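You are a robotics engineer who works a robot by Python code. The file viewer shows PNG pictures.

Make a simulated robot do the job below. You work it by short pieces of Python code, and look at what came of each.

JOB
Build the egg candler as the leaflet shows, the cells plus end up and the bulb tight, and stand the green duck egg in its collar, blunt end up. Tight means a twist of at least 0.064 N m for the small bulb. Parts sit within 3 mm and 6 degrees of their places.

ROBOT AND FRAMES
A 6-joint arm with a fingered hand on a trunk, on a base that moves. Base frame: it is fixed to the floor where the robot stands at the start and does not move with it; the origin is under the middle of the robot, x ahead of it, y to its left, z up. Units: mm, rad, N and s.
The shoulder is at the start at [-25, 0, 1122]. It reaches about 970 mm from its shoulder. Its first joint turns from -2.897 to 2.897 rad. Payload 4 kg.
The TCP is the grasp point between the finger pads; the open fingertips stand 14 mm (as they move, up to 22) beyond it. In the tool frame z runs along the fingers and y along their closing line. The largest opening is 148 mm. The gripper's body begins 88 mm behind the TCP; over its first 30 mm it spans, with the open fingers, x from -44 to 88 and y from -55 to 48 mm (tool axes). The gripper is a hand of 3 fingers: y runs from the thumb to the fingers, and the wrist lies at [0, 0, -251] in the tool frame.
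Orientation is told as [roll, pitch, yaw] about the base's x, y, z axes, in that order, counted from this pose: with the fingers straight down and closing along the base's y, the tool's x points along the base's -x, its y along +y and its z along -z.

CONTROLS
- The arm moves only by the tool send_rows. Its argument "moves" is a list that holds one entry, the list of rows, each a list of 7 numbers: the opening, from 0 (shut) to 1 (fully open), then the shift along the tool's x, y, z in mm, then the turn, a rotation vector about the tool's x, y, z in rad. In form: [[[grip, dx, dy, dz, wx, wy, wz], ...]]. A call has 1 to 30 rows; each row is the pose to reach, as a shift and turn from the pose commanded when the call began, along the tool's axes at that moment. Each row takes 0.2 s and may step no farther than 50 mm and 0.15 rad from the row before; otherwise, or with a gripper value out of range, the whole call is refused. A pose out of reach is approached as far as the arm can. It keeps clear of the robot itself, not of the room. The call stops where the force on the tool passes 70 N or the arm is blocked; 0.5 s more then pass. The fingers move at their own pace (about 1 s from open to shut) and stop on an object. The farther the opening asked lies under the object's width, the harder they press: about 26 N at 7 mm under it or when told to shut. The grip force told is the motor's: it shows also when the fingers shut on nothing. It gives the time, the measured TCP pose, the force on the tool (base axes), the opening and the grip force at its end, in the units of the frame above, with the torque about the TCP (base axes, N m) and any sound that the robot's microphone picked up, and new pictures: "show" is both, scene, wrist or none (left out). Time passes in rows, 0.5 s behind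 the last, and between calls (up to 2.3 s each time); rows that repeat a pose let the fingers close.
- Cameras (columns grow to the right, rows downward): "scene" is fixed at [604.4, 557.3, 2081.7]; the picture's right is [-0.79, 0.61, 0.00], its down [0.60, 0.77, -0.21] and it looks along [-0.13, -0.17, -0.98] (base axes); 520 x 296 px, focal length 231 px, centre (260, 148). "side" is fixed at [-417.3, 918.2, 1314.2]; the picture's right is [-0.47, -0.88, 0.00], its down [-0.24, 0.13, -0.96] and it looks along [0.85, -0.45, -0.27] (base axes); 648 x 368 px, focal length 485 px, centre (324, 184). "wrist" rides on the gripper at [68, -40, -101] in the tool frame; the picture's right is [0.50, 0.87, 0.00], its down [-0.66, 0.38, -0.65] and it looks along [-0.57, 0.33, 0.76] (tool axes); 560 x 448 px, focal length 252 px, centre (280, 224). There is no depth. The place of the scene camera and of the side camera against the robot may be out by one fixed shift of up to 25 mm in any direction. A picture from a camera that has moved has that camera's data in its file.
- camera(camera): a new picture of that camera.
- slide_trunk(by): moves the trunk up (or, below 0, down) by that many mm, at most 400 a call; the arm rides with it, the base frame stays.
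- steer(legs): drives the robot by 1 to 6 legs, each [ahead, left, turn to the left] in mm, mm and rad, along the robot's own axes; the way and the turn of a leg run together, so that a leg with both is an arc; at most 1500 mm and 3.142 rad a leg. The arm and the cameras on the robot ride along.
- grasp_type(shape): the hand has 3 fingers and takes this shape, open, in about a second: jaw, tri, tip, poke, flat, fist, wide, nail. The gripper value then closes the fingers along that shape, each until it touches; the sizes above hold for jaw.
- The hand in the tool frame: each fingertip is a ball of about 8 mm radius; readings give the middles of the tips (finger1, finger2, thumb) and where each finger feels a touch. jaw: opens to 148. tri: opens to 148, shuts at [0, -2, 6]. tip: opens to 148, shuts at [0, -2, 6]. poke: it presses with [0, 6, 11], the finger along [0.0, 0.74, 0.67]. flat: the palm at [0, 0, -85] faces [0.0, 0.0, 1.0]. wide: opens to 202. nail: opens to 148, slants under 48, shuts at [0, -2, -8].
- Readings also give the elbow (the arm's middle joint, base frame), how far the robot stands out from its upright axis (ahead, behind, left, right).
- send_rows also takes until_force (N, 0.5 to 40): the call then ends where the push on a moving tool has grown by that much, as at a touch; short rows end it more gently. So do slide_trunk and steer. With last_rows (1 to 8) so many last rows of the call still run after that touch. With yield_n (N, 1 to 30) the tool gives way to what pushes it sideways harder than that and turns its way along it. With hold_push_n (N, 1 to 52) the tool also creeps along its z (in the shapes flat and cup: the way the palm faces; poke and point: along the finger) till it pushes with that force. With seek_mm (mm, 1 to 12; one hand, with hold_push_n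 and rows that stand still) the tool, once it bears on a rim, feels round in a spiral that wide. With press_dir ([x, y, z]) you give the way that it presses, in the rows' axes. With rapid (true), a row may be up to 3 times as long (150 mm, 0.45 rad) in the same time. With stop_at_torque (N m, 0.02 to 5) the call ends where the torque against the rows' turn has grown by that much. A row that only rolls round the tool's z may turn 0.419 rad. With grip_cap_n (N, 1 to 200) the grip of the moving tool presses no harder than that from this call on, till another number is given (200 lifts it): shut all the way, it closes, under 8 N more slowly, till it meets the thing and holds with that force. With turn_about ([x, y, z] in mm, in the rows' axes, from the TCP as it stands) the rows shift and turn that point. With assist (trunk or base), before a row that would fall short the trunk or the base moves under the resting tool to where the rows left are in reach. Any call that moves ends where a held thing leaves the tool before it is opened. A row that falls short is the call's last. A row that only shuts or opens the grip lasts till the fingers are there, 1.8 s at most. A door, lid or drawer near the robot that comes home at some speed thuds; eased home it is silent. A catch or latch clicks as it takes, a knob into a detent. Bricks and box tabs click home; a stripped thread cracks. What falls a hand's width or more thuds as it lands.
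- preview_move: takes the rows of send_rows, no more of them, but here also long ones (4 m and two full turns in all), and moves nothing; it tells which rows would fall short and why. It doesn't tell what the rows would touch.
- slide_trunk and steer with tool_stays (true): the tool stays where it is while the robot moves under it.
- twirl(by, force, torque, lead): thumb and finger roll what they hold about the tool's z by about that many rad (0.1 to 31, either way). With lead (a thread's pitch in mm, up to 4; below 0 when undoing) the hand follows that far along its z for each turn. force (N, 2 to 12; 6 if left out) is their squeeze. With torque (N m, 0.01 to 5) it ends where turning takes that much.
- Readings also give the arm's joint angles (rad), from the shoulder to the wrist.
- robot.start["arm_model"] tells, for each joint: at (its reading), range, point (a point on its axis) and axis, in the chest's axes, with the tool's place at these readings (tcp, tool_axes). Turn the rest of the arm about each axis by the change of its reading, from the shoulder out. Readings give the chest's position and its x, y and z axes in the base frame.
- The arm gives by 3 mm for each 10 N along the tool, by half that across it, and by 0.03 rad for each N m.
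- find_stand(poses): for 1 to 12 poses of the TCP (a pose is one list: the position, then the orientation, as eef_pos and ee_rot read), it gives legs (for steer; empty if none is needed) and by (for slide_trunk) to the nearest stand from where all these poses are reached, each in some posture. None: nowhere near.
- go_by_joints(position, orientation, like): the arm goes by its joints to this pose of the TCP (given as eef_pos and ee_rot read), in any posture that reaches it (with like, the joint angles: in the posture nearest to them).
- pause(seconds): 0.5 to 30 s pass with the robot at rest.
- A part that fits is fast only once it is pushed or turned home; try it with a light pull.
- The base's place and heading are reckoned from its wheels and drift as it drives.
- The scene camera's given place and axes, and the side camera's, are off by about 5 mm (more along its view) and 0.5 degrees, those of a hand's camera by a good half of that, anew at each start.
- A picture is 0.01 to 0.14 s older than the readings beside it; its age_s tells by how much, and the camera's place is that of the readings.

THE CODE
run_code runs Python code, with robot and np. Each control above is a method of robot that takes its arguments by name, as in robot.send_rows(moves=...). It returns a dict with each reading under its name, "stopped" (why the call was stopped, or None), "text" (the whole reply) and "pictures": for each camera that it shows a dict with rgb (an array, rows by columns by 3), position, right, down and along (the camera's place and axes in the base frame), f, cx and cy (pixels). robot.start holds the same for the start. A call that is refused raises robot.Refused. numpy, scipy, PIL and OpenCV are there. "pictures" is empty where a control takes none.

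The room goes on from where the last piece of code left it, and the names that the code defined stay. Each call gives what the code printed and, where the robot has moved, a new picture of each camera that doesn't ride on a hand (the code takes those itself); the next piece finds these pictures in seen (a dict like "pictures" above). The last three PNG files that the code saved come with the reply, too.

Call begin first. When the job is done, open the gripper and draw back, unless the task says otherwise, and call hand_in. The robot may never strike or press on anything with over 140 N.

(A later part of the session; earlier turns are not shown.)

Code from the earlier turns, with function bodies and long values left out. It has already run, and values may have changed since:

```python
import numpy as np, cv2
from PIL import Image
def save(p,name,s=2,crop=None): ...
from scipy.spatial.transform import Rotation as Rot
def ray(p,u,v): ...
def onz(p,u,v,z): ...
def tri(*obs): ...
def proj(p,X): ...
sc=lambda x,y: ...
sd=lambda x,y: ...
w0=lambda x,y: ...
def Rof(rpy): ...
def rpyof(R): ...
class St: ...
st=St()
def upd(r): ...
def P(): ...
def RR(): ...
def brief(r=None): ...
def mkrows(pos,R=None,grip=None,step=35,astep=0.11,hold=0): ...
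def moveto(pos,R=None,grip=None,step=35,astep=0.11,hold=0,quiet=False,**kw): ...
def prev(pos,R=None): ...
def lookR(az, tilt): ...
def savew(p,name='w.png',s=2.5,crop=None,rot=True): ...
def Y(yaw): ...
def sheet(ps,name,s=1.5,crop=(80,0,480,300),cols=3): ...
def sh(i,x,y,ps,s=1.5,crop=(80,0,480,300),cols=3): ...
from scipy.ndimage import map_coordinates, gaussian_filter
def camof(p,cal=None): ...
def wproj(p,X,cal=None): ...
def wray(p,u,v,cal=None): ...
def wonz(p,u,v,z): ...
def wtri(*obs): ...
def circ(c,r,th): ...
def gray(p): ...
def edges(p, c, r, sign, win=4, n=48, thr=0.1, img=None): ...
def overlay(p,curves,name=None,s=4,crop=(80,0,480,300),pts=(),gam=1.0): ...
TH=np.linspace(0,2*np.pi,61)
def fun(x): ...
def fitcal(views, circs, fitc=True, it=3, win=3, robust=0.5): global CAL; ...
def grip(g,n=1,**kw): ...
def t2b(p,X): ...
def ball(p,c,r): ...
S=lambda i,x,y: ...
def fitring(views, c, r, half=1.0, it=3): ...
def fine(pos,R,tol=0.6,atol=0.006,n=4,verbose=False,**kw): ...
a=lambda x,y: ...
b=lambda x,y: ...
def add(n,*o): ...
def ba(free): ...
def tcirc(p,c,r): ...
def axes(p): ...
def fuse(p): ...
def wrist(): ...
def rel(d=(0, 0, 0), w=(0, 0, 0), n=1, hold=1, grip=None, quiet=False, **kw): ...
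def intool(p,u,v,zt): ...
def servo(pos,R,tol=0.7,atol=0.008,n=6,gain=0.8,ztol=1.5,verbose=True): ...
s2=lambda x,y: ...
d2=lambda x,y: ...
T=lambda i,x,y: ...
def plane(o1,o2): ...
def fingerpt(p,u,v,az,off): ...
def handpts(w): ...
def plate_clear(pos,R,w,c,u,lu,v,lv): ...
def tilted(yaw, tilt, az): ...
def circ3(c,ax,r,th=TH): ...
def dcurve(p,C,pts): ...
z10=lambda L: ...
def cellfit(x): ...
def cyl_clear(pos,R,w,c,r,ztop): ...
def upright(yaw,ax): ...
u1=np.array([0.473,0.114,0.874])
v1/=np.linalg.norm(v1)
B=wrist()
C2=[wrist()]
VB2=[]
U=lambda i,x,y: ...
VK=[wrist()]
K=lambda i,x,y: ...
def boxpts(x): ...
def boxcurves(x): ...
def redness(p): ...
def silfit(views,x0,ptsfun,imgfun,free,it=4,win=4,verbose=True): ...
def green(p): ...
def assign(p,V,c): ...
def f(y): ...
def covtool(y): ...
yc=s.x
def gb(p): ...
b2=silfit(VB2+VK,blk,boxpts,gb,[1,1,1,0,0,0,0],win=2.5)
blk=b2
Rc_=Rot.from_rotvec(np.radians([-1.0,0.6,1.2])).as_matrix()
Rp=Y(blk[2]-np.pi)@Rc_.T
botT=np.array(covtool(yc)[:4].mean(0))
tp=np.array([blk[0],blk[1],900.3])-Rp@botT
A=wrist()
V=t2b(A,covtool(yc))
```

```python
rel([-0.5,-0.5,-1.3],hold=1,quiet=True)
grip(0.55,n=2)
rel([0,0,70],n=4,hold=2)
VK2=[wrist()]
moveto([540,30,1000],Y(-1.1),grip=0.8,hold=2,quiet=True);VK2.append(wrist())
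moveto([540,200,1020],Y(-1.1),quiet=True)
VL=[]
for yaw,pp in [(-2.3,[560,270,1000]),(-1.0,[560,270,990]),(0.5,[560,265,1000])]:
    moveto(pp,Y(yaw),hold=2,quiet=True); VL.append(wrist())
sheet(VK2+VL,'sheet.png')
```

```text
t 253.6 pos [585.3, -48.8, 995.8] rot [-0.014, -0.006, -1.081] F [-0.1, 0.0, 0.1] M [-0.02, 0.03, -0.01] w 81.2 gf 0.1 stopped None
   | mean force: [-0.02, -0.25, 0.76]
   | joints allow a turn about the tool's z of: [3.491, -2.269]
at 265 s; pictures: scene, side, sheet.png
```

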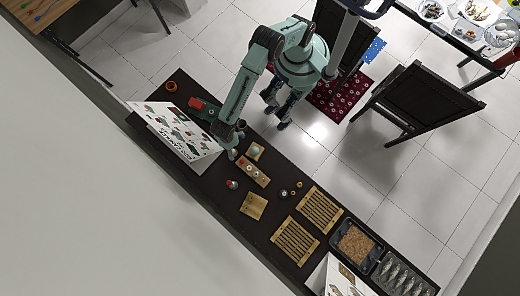

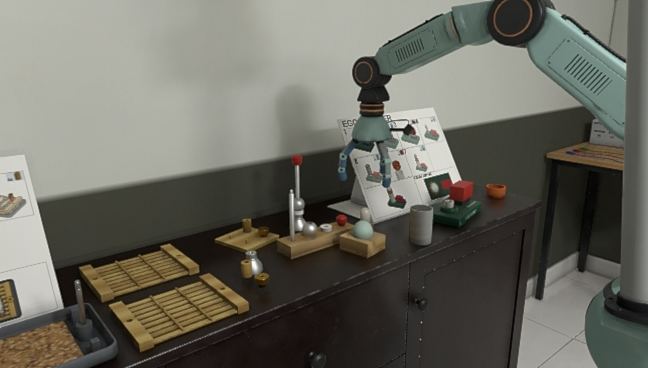

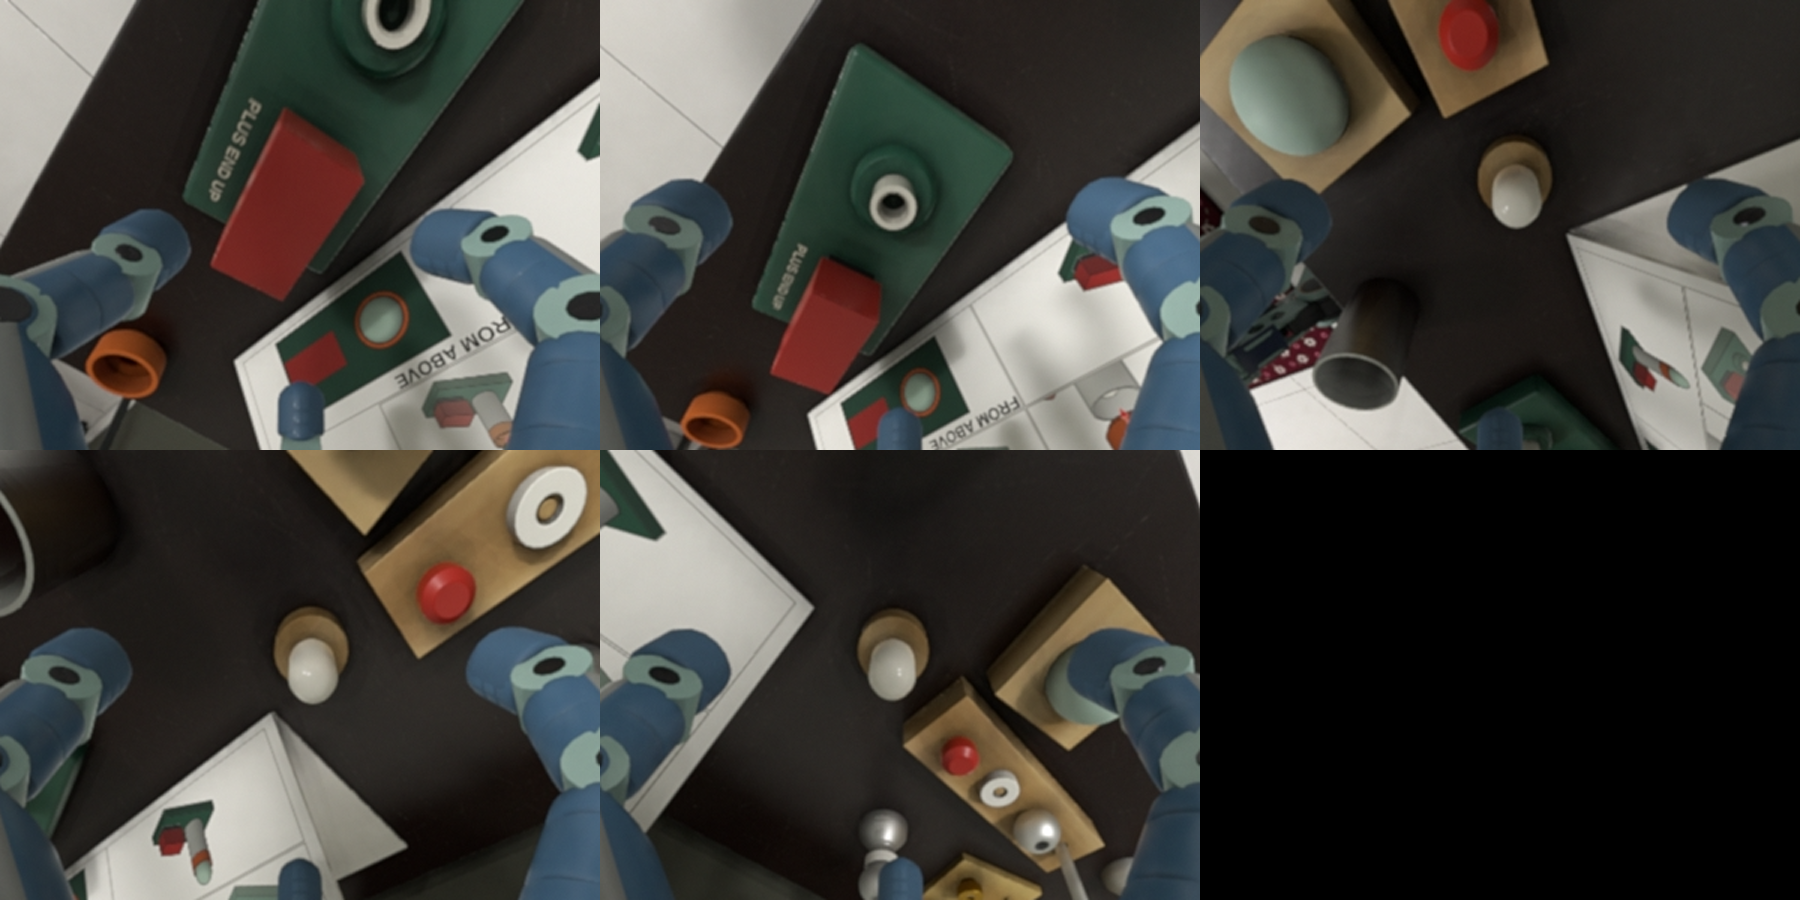

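```python
L_=lambda i,x,y: sh(i,x,y,VK2+VL)
print('sock',wonz(*L_(1,893,207),901),wonz(*L_(0,394,16),901))
print('leaf',wtri(L_(2,1567,234),L_(3,273,712),L_(4,815,607)),'knob',wtri(L_(2,1468,37),L_(3,447,597),L_(4,960,760)))
bb,e=wtri(L_(2,1517,203),L_(3,314,679),L_(4,893,676));print(bb,e)
def revpts(cx,cy,prof,n=36):
    th=np.arange(n)*2*np.pi/n
    return np.concatenate([circ([cx,cy,z],r,th) for z,r in prof])
def hullcurve(p,V):
    q=wproj(p,V);h=cv2.convexHull(q.astype(np.float32),returnPoints=False).ravel();return V[np.r_[h,h[0]]]
prof=[(915,3),(913,7.5),(908,11),(900,12.5),(888,12.5),(878,9.5),(872,7.5)]
ims=[]
for p in VL+[B,C2[0]]:
    q=wproj(p,[bb[0],bb[1],890]).astype(int);c=(max(0,min(q[0]-60,440)),max(q[1]-60,0));c=(*c,c[0]+120,c[1]+120)
    ims.append(overlay(p,[hullcurve(p,revpts(bb[0],bb[1],prof)),circ([bb[0],bb[1],866],21,TH)],s=5,crop=c))
ims.append(ims[0]*0)
Image.fromarray(np.vstack([np.hstack(ims[:3]),np.hstack(ims[3:])])).save('o.png')
```

```text
sock [537.1  23.8 901. ] [537.9  22.6 901. ]
leaf (array([599. , 226.7, 855. ]), [0.7, 1.0, 0.6]) knob (array([563.4, 344.9, 899.5]), [0.3, 0.2, 0.3])
[570.7 272.1 899.6] [0.2, 0.4, 0.4]
at 265 s; pictures: o.png
```

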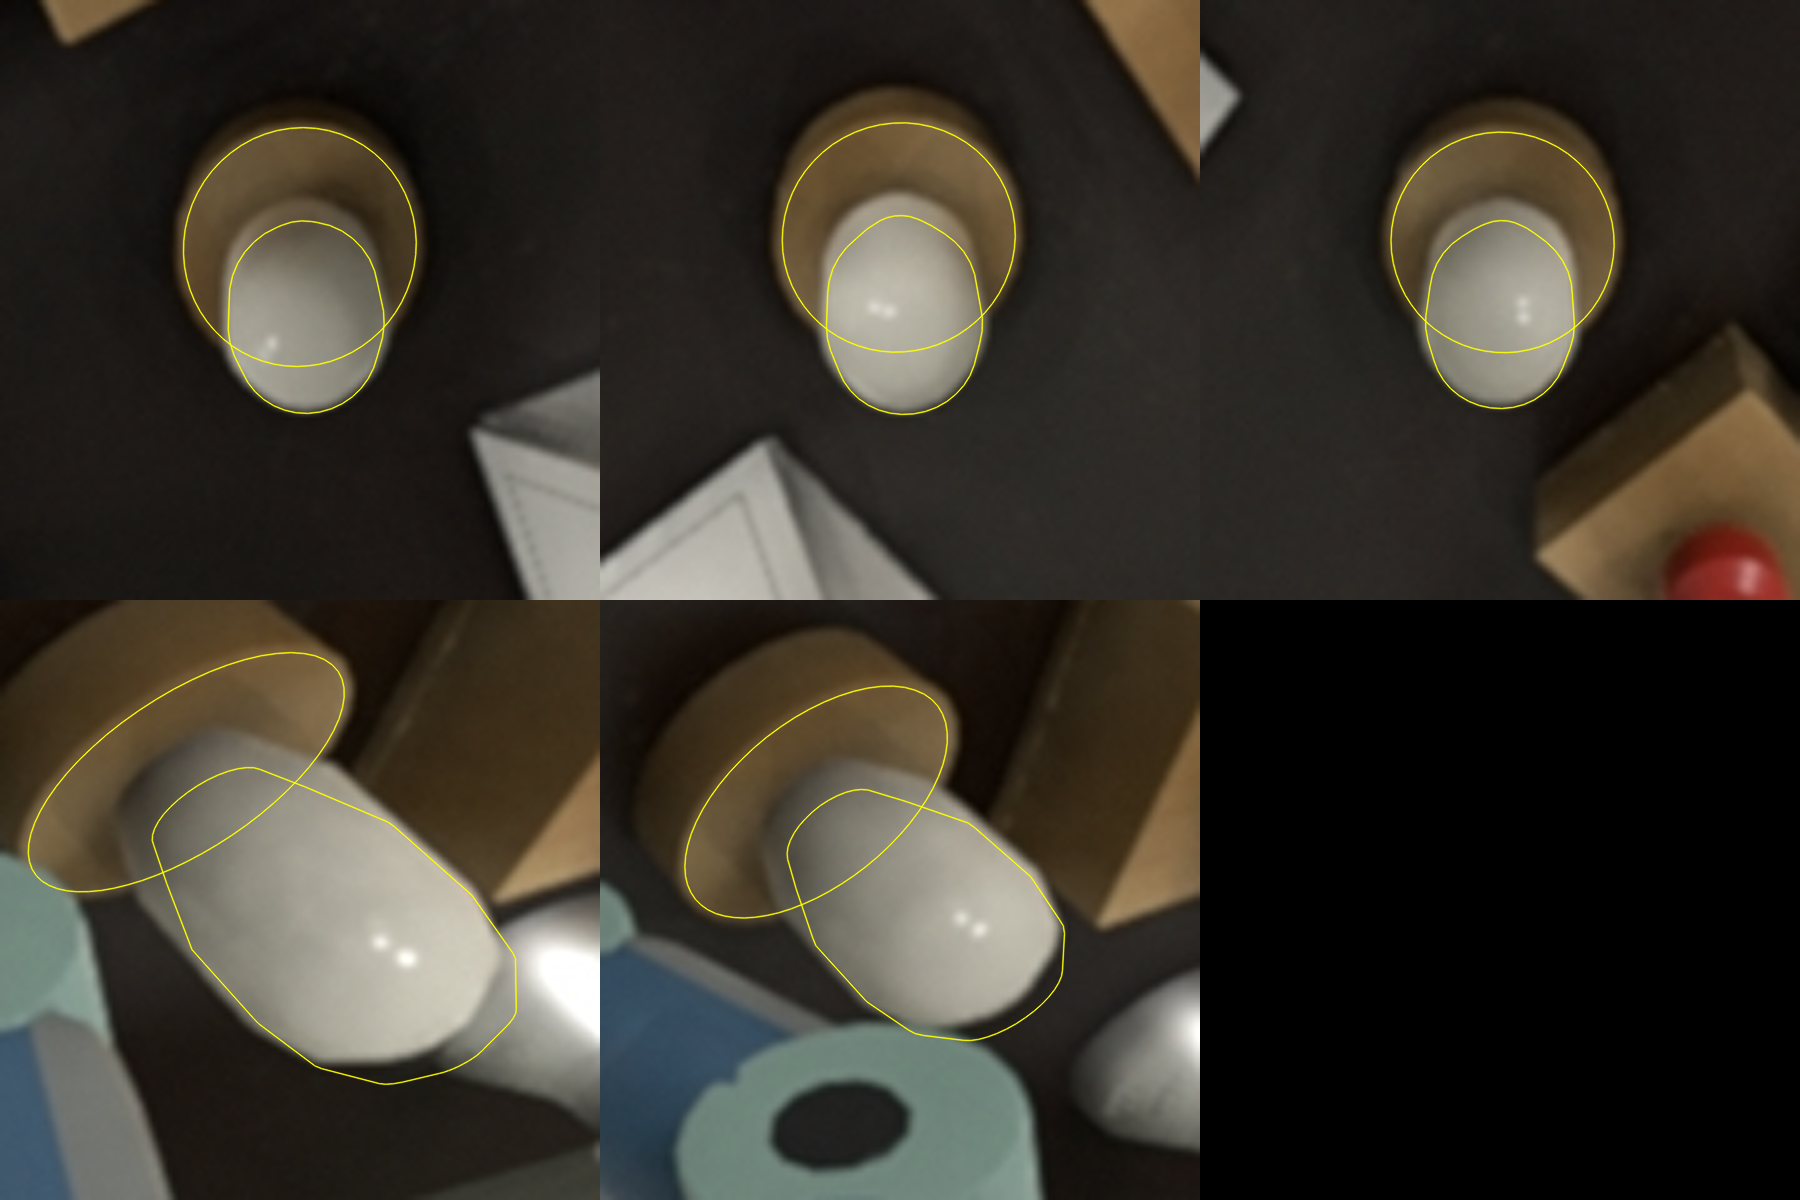

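```python
moveto([540,255,1020],Y(0.0),quiet=True)
r=upd(robot.grasp_type(shape='tip')); st.grip=1.0; print(r['fingertips'],r['width'])
r=grip(0.3,n=2); print(r['fingertips'],r['width'])
prof=[(912,2),(910.5,7),(906,11),(900,13.2),(880,13.2),(867,10)]
def bright(p): return gaussian_filter(p['rgb'][...,2].astype(float),0.6)
xb=silfit(VL+[B,C2[0]],[570.7,272.1,0,1],lambda x:revpts(x[0],x[1],[(z+x[2],r*x[3]) for z,r in prof]),bright,[1,1,1,1],win=3);print(xb*[1,1,1,13.2])
print(plate_clear(np.array([xb[0],xb[1],898]),Y(0),44,np.array([599,226.7,855]),u1,300,v1,420))
moveto([xb[0],xb[1],990],Y(0.0),quiet=True)
A=servo([xb[0],xb[1],938],Y(0.0),tol=0.9,n=3)
overlay(A,[hullcurve(A,revpts(xb[0],xb[1],[(z+xb[2],r*xb[3]) for z,r in prof]))],'o.png',s=4,crop=(130,40,430,320));
```

```text
[[71.1, 41.8, 6.6], [-71.4, 41.5, 5.7], [-0.2, -82.3, 5.8]] 146.3
[[25.6, 14.9, 5.6], [-25.7, 15.2, 6.3], [0.1, -30.1, 5.7]] 43.6
n 278 med 0.2682200022728109
[570.7 272.    0.   13.3]
(np.float64(35.82286467972099), array([ -0., -27.,   5.]))
  err [-0.8 -0.5 52.5] [-0.9  8.6  0.3]
  err [-0.3  1.8  0.1] [ 0.3 -4.7  0.3]
  err [-0.2  0.  -0.8] [-0.2 -4.5  0.4]
at 273 s; pictures: scene, side, o.png
```

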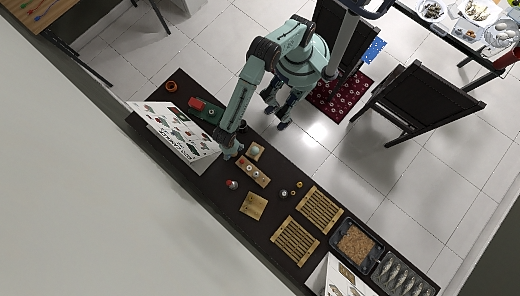

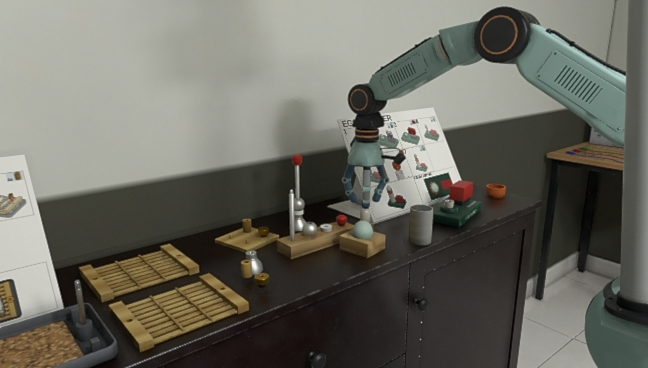

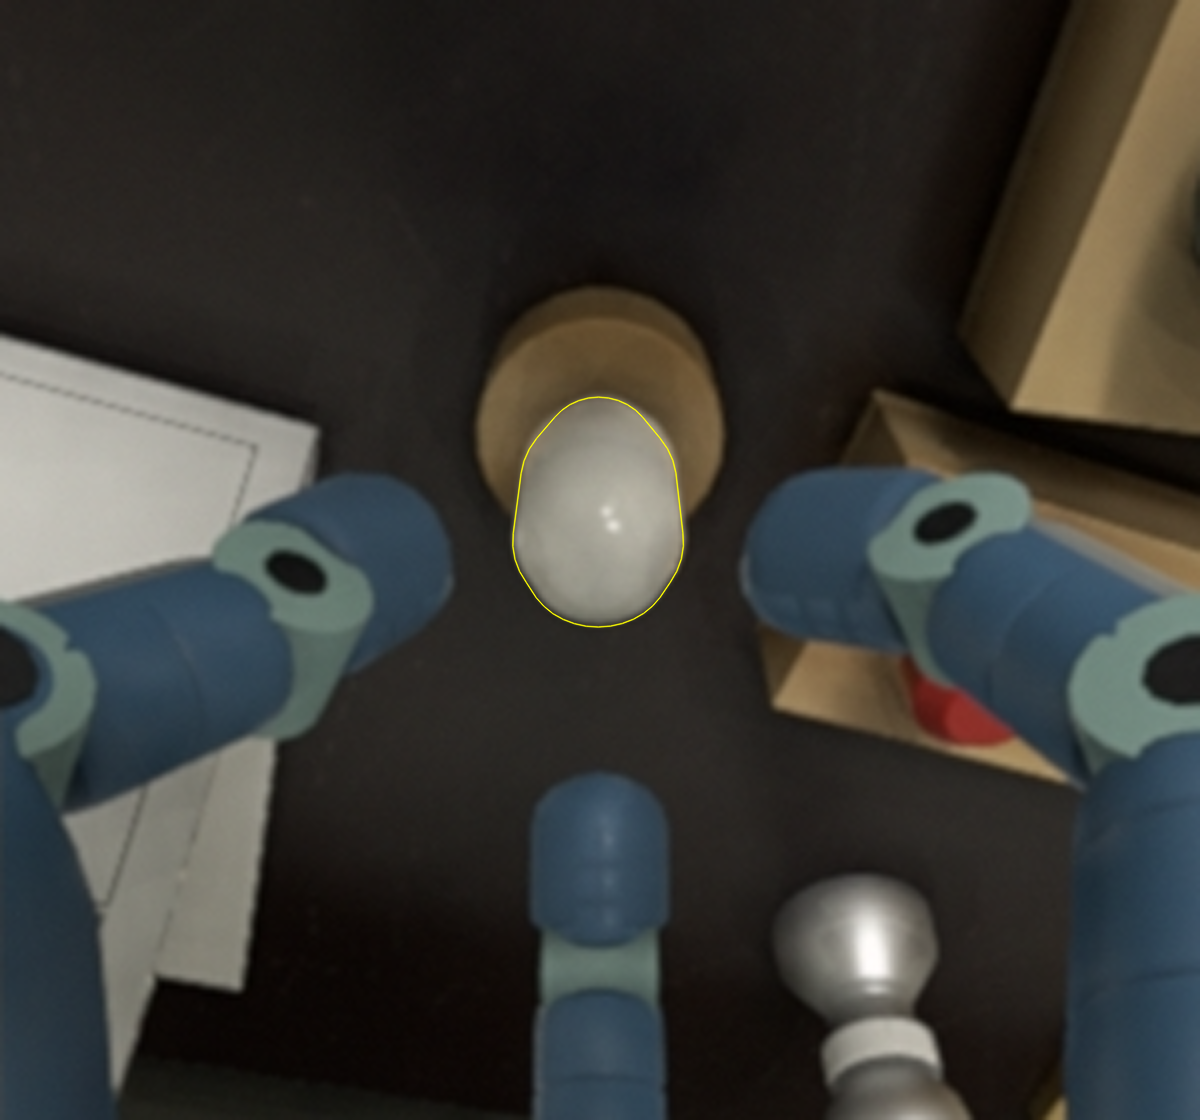

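```python
r=rel(np.array([xb[0],xb[1],898])-A['tcp'],n=8,hold=2,until_force=3)
A=servo([xb[0],xb[1],898],Y(0.0),tol=0.8,n=2)
r=grip(0.0,n=2,grip_cap_n=5); brief()
r=grip(0.0,n=2,grip_cap_n=10); brief()
A=wrist(); zgrip=A['tcp'][2]; print(A['tcp'])
r=rel([0,0,22],n=8,hold=2,until_force=4)
B1=wrist()
ims=[overlay(p,[circ([xb[0],xb[1],865.5],22,TH)],s=4.5,crop=(180,80,380,280)) for p in [A,B1]]
Image.fromarray(np.hstack(ims)).save('o.png')
```

```text
t 275.0 pos [571.7, 271.6, 898.1] rot [-0.001, -0.005, 0.001] F [0.1, -0.3, -0.4] M [0.03, -0.01, 0.02] w 44.1 gf 0.1 stopped None
   | mean force: [0.36, 0.07, 0.08]
   | joints allow a turn about the tool's z of: [4.014, -1.745]
  err [ 1.1 -1.2  0.1] [-0.3 -5.5  0.8]
  err [ 1.1 -1.3  0.2] [-0.2 -5.5  0.8]
  err [-0.7  1.3 -0.2] [-0.6  6.9 -0.9]
t 277.9 pos [570.4, 273.6, 897.0] rot [-0.002, 0.007, -0.002] F [-0.2, -0.4, 0.2] M [0.01, -0.01, 0.05] w 23.6 gf 5.3 stopped None
   | mean force: [0.04, -0.15, 0.02]
   | touch: [[11.4, 5.8, 5.9], [-11.4, 5.8, 6.0], [1.0, -13.5, 5.1]]
   | joints allow a turn about the tool's z of: [4.014, -1.745]
t 278.6 pos [570.5, 273.6, 897.0] rot [-0.002, 0.007, -0.002] F [-0.2, 0.7, -0.5] M [0.03, -0.02, 0.03] w 23.7 gf 10.0 stopped None
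   | mean force: [0.32, 0.11, -0.14]
   | touch: [[11.4, 5.8, 4.6], [-10.2, 5.8, 4.9], [0.6, -12.2, 5.0]]
   | joints allow a turn about the tool's z of: [4.014, -1.745]
[570.2 273.2 897.7]
t 280.8 pos [568.6, 272.5, 920.8] rot [-0.002, 0.007, -0.002] F [0.1, 0.4, 0.9] M [-0.02, 0.0, -0.02] w 23.2 gf 9.7 stopped None
   | mean force: [0.35, 0.08, -0.01]
   | touch: [[12.0, 6.1, 5.0], [-10.8, 6.1, 5.7], [0.7, -12.5, 4.6]]
   | joints allow a turn about the tool's z of: [4.014, -1.745]
at 281 s; pictures: scene, side, o.png
```

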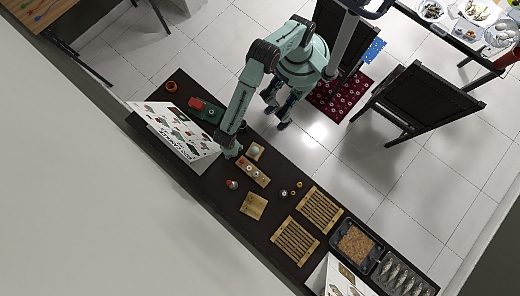

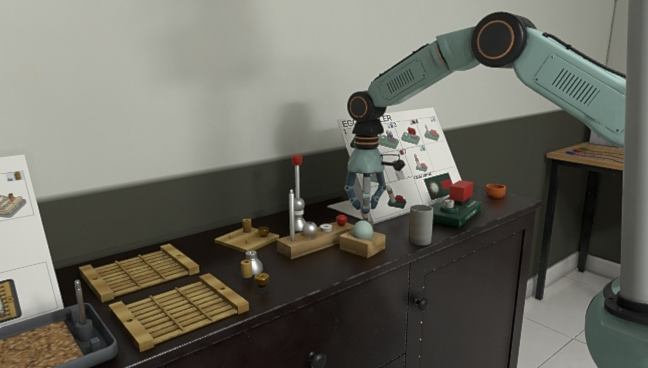

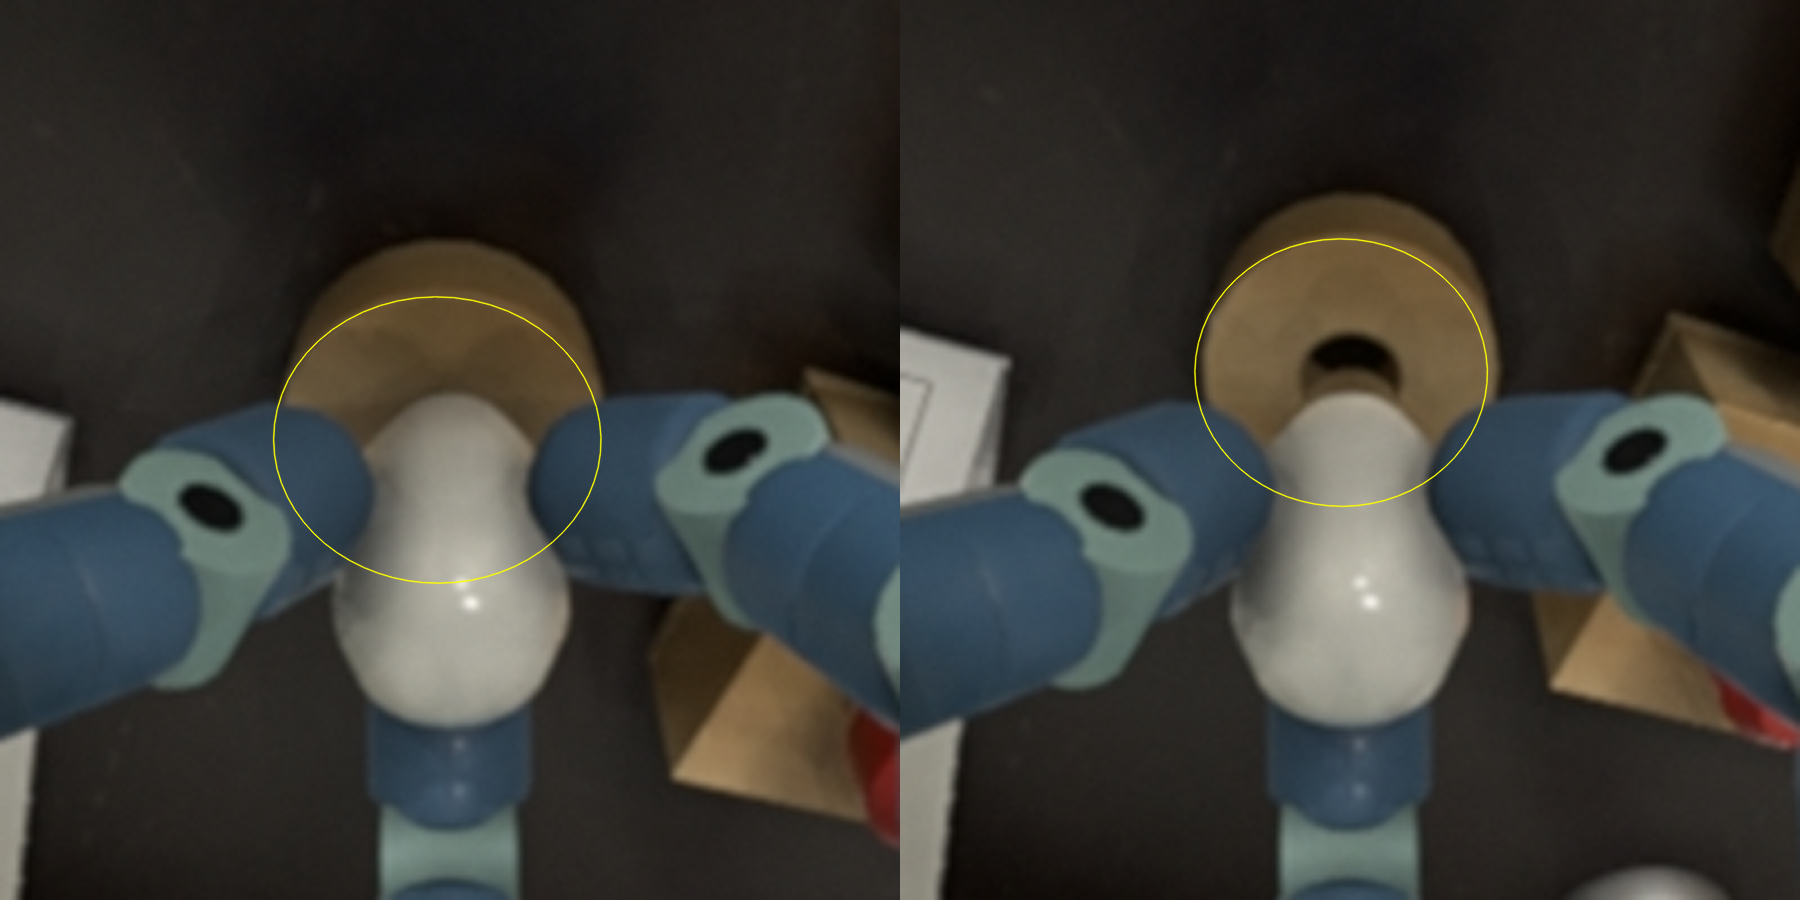

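```python
rel([0,0,75],n=4,hold=0,quiet=True)
sock3=np.array([536.7,24.1,901.0])
moveto([sock3[0],sock3[1],1000],Y(0.0),step=25,quiet=True)
A=servo([sock3[0],sock3[1],972],Y(0.0),tol=1.0,n=3); brief()
def bulbT(y):
    V=revpts(0,0,[(zgrip-z,r*xb[3]) for z,r in prof]); 
    return (V-[0,0,5])@Rot.from_rotvec([y[3],y[4],0]).as_matrix().T+[y[0],y[1],5+y[2]]
overlay(A,[hullcurve(A,t2b(A,bulbT([0.3,0,0,0,0]))),circ(sock3,12,TH),circ(sock3,7.7,TH)],'o.png',s=6.5,crop=(190,90,370,260));
save(robot.camera(camera='side')['pictures']['side'],'side.png',10,(410,140,510,230))
```

```text
err [-2.9 -2.  25.9] [2.  5.4 1. ]
  err [-0.2  0.7 -0.2] [ 3.1 -6.5  0.5]
t 285.6 pos [536.1, 25.4, 971.9] rot [0.003, -0.006, 0.001] F [-0.4, -0.2, -0.3] M [0.0, 0.01, 0.02] w 23.0 gf 10.2 stopped None
   | mean force: [0.46, -0.21, -0.29]
   | touch: [[12.2, 5.8, 4.9], [-11.7, 6.2, 6.3], [1.1, -12.8, 5.3]]
   | joints allow a turn about the tool's z of: [4.538, -1.396]
at 286 s; pictures: scene, side, o.png, side.png
```

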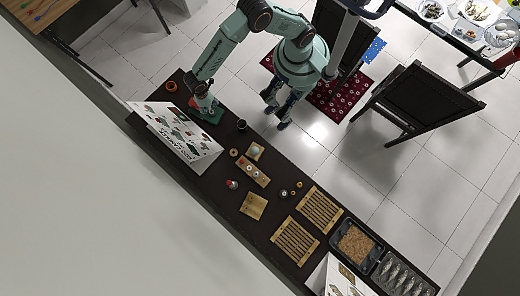

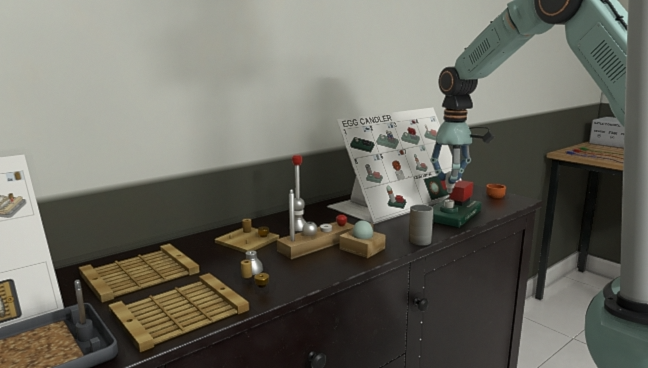

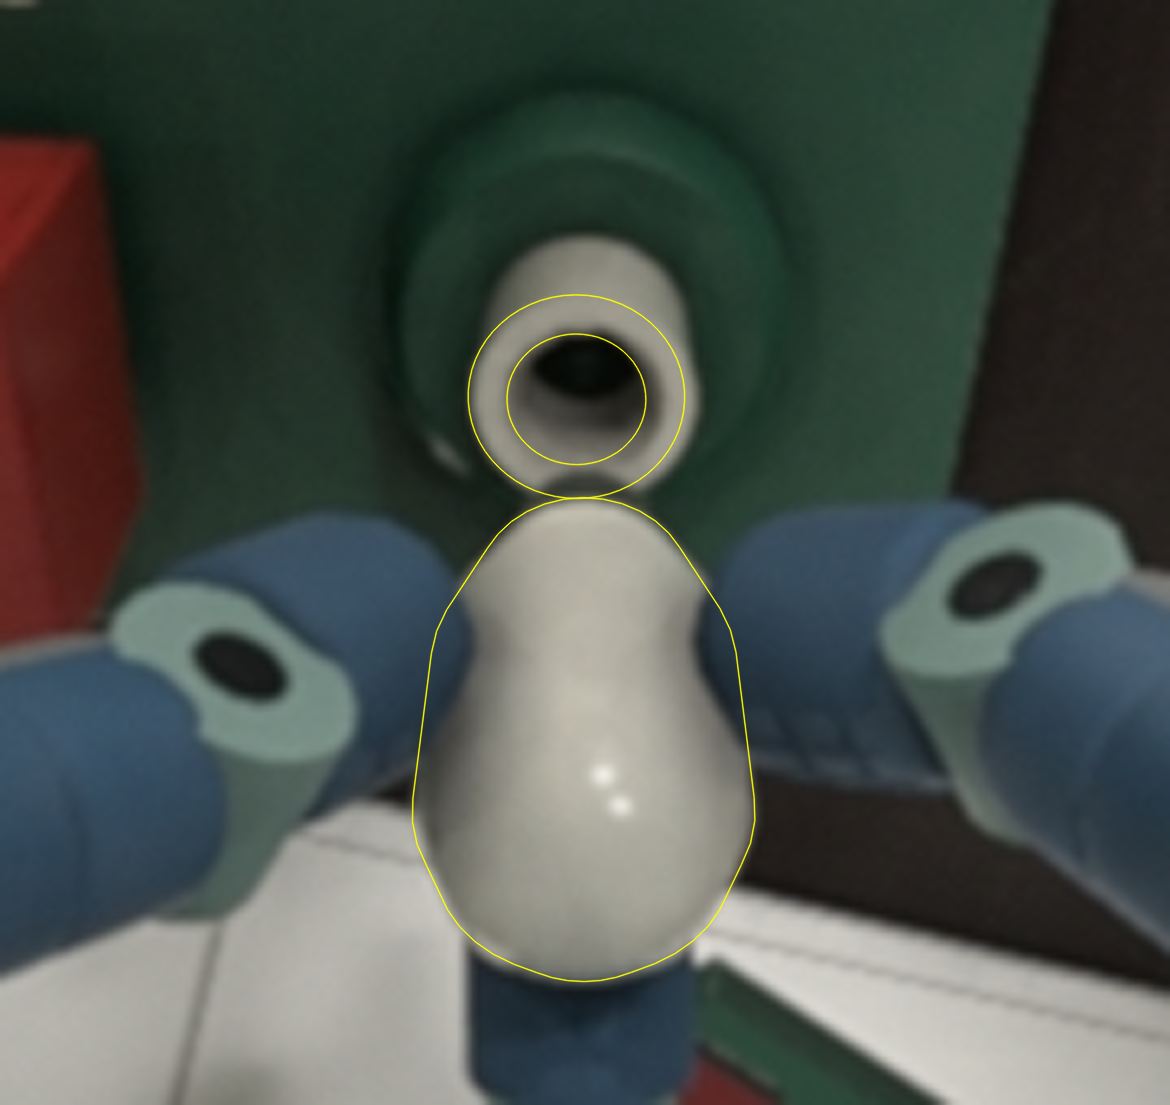

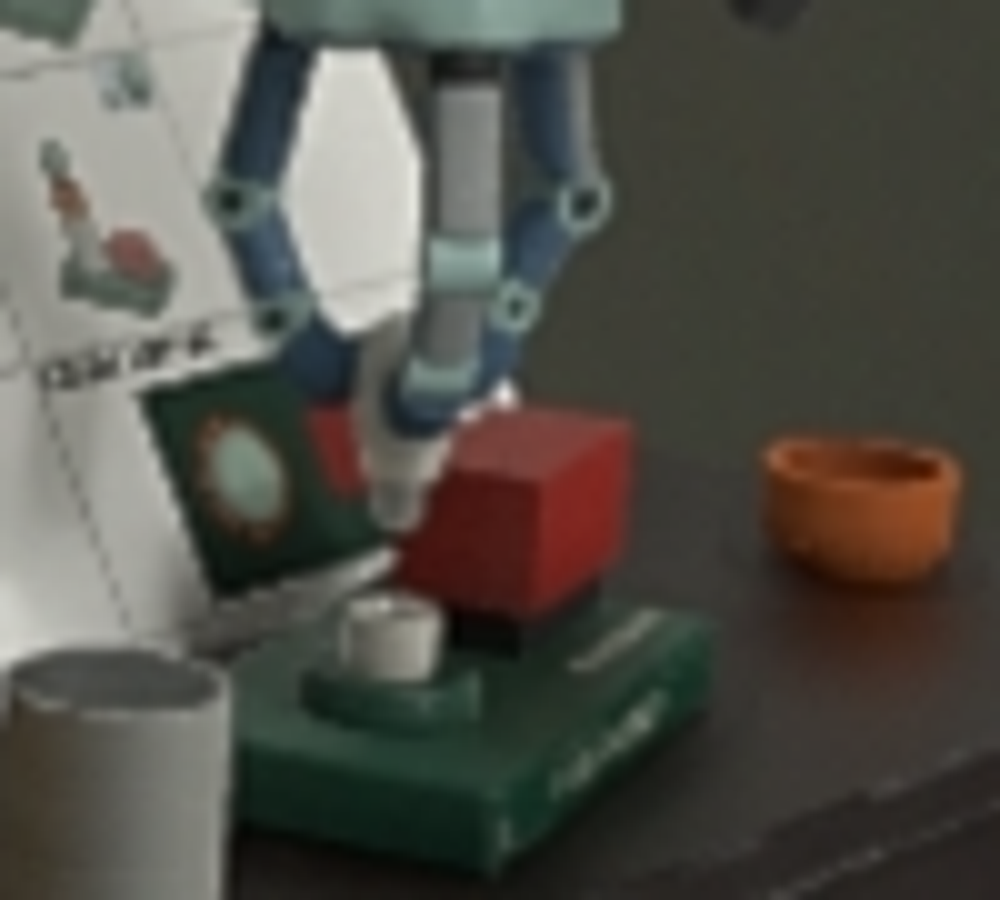

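```python
def sockV(x): return revpts(x[0],x[1],[(901,12.4),(885,12.4)],n=48)
def findsock(p,x0):
    return silfit([p],x0[:2],sockV,lambda p:gaussian_filter(p['rgb'][...,0].astype(float),0.6),[1,1],win=3,verbose=False)
np.set_printoptions(precision=2)
print([findsock(p,sock3) for p in VB2+VK+[VK2[1],A]])
np.set_printoptions(precision=1)
```

```text
[array([536.75,  26.33]), array([537.92,  24.53]), array([536.67,  24.19]), array([535.68,  24.16]), array([537.31,  24.88]), array([536.56,  23.89]), array([537.07,  23.57]), array([537.92,  23.4 ]), array([536.55,  25.12])]
at 286 s; pictures: none, as the robot has not moved
```

```python
sock3[:2]=np.mean([findsock(p,sock3) for p in VB2+VK+[VK2[1],A]],0)
tg=np.r_[sock3[:2]-(Y(0)@[0.3,0,0])[:2],952]
A=servo(tg,Y(0.0),tol=0.6,n=5)
overlay(A,[circ(sock3,12.4,TH),circ(sock3,7.7,TH),circ(sock3-[0,0,16],12.4,TH),tcirc(A,[0.3,0,46],7)],'o.png',s=6.5,crop=(190,90,370,260));
```

```text
err [-0.7  0.4 19.8] [ 3.1 -6.5  0.5]
  err [ 1.8  1.4 -0.4] [-2.9 -1.5  1.2]
  err [-0.1 -0.  -0.2] [-3.7 -2.8  0. ]
at 287 s; pictures: scene, side, o.png
```

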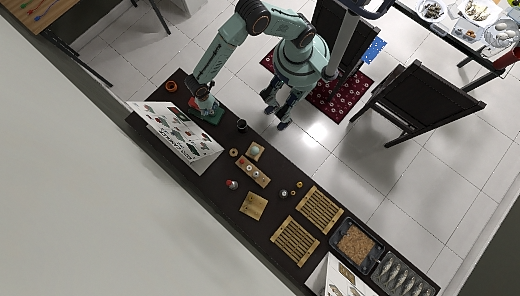

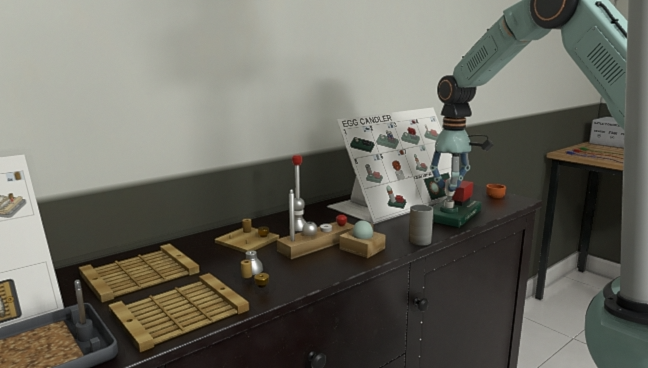

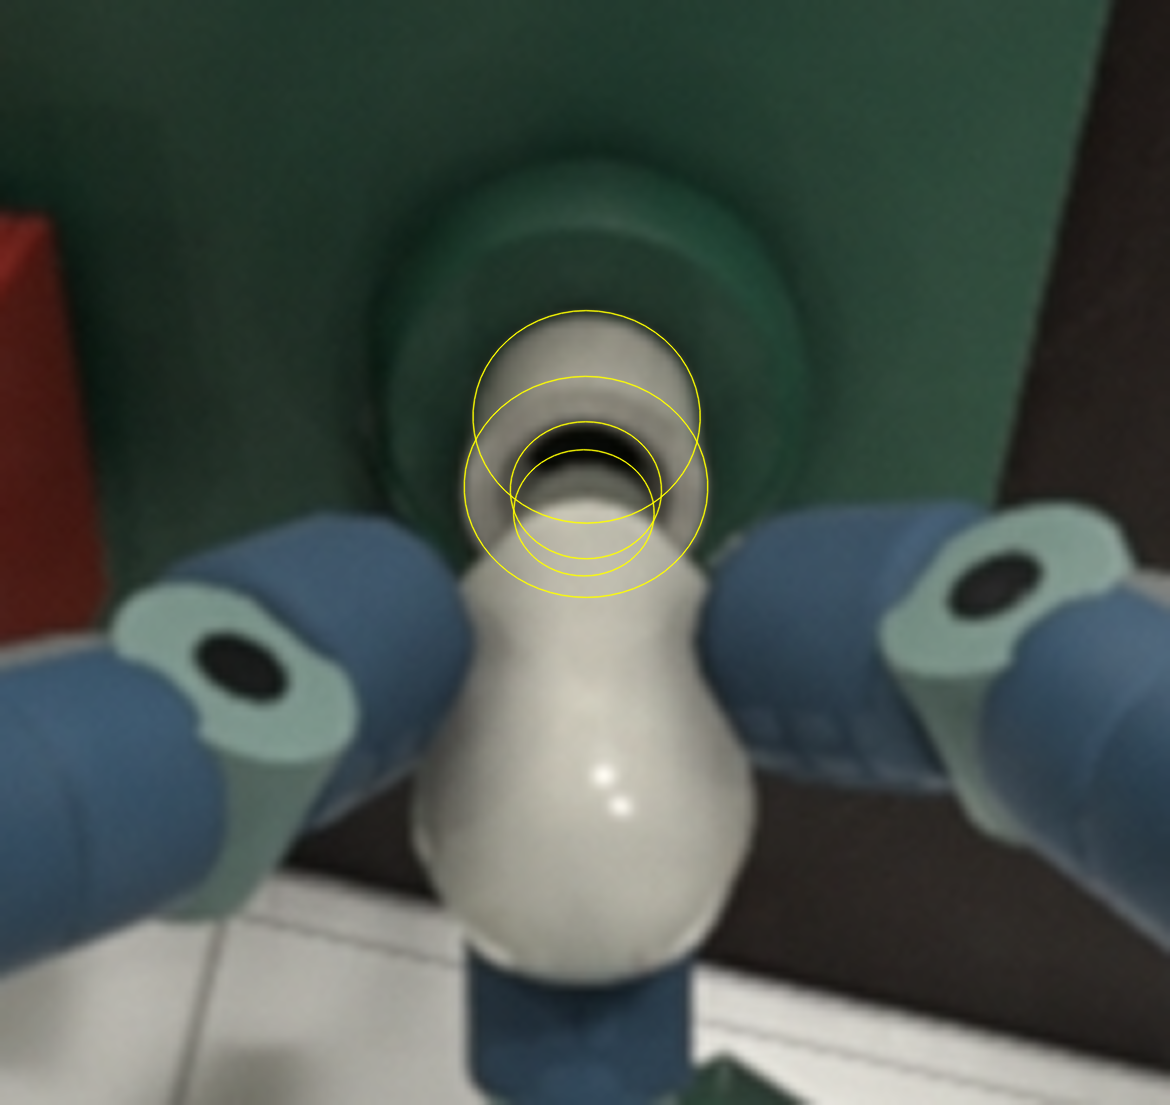

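```python
r=rel([0,0,-20],n=20,hold=2,until_force=2)
A=wrist();print(A['tcp'])
overlay(A,[circ(sock3,12.4,TH),circ(sock3-[0,0,16],12.4,TH)],'o.png',s=5,crop=(190,90,370,260));
save(robot.camera(camera='side')['pictures']['side'],'side.png',10,(410,150,500,230))
```

```text
t 290.2 pos [537.6, 24.7, 942.8] rot [-0.003, -0.002, 0.001] F [-1.2, 0.0, 0.0] M [0.02, -0.01, 0.02] w 22.4 gf 10.1 stopped stopped in row 13: the force on the tool changed by as much as was asked; the commanded pose now lies on the row's line, as far along as the tool got
   | touch: [[12.2, 6.0, 6.1], [-9.8, 7.2, 6.5], [1.3, -12.7, 5.7]]
   | joints allow a turn about the tool's z of: [4.538, -1.396]
   | stopped in row 13: the force on the tool changed by as much as was asked; the commanded pose now lies on the row's line, as far along as the tool got
[537.5  24.5 942.4]
at 290 s; pictures: scene, side, o.png, side.png
```

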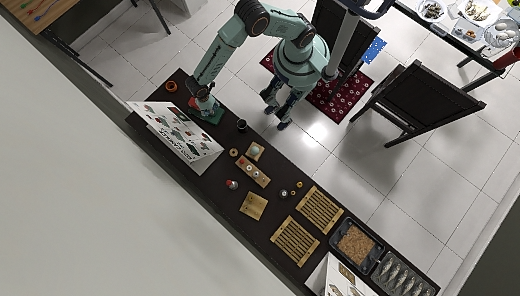

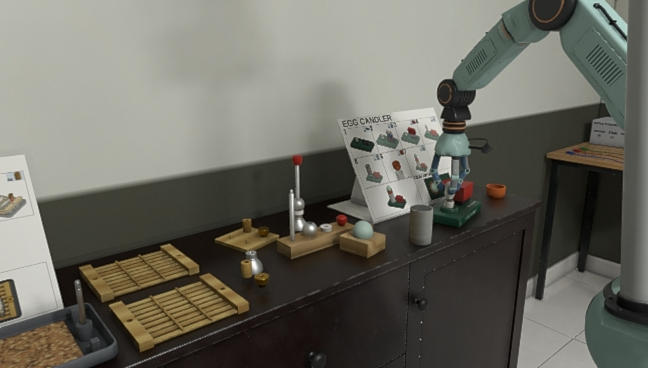

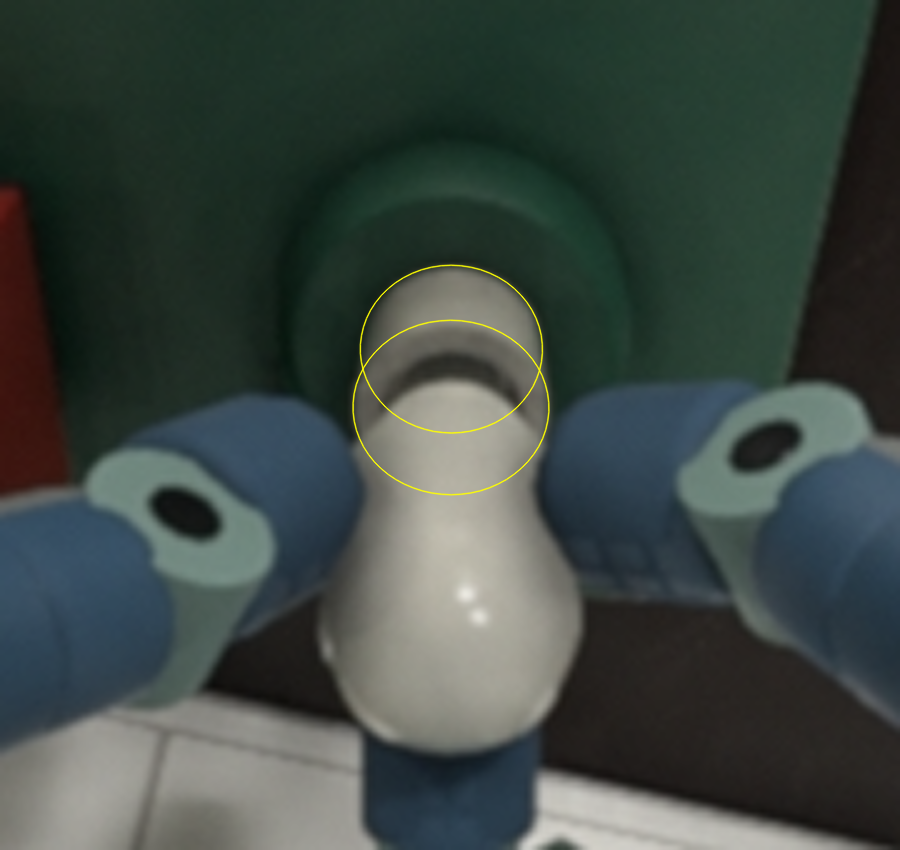

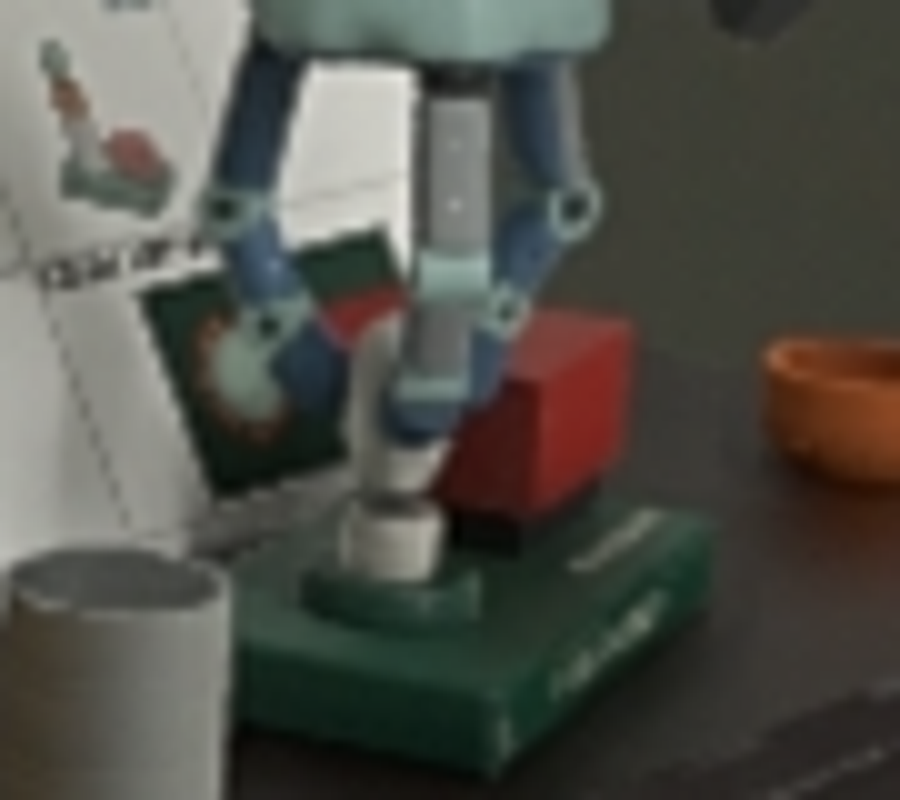

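```python
def turn(a,da=0.15,**kw):
    n=int(np.ceil(abs(a)/da)); rows=[[float(st.grip),0,0,0,0,0,float(a*i/n)] for i in range(1,n+1)]
    r=upd(robot.send_rows(moves=[(rows+[rows[-1]]*2)[:30]],**kw)); brief(); return r
r=rel(n=5,hold=0,hold_push_n=3)
print(wrist()['tcp'])
r=turn(4.0,hold_push_n=3,stop_at_torque=0.07)
A=wrist();print(A['tcp'])
overlay(A,[circ(sock3,12.4,TH),circ(sock3-[0,0,16],12.4,TH)],'o.png',s=4,crop=(130,40,430,300));
```

```text
t 291.4 pos [537.8, 24.4, 942.6] rot [-0.003, -0.002, 0.001] F [-2.0, 0.8, 3.0] M [-0.01, 0.06, 0.01] w 22.5 gf 9.7 stopped None
   | mean force: [-1.93, 1.12, 2.53]
   | touch: [[12.4, 5.4, 5.9], [-10.4, 5.6, 5.7], [0.5, -14.1, 4.9]]
   | joints allow a turn about the tool's z of: [4.538, -1.396]
[537.7  24.2 942.2]
t 297.4 pos [535.7, 24.3, 940.1] rot [0.004, 0.001, 2.273] F [-2.2, 1.8, 3.1] M [-0.01, 0.03, -0.02] w 21.7 gf 9.9 stopped None
   | mean force: [-1.99, 1.48, 2.97]
   | touch: [[11.9, 6.6, 5.7], [-11.3, 5.3, 6.5], [1.3, -12.4, 4.4]]
   | joints allow a turn about the tool's z of: [0.524, -5.411]
[536.7  24.7 940.8]
at 297 s; pictures: scene, side, o.png
```

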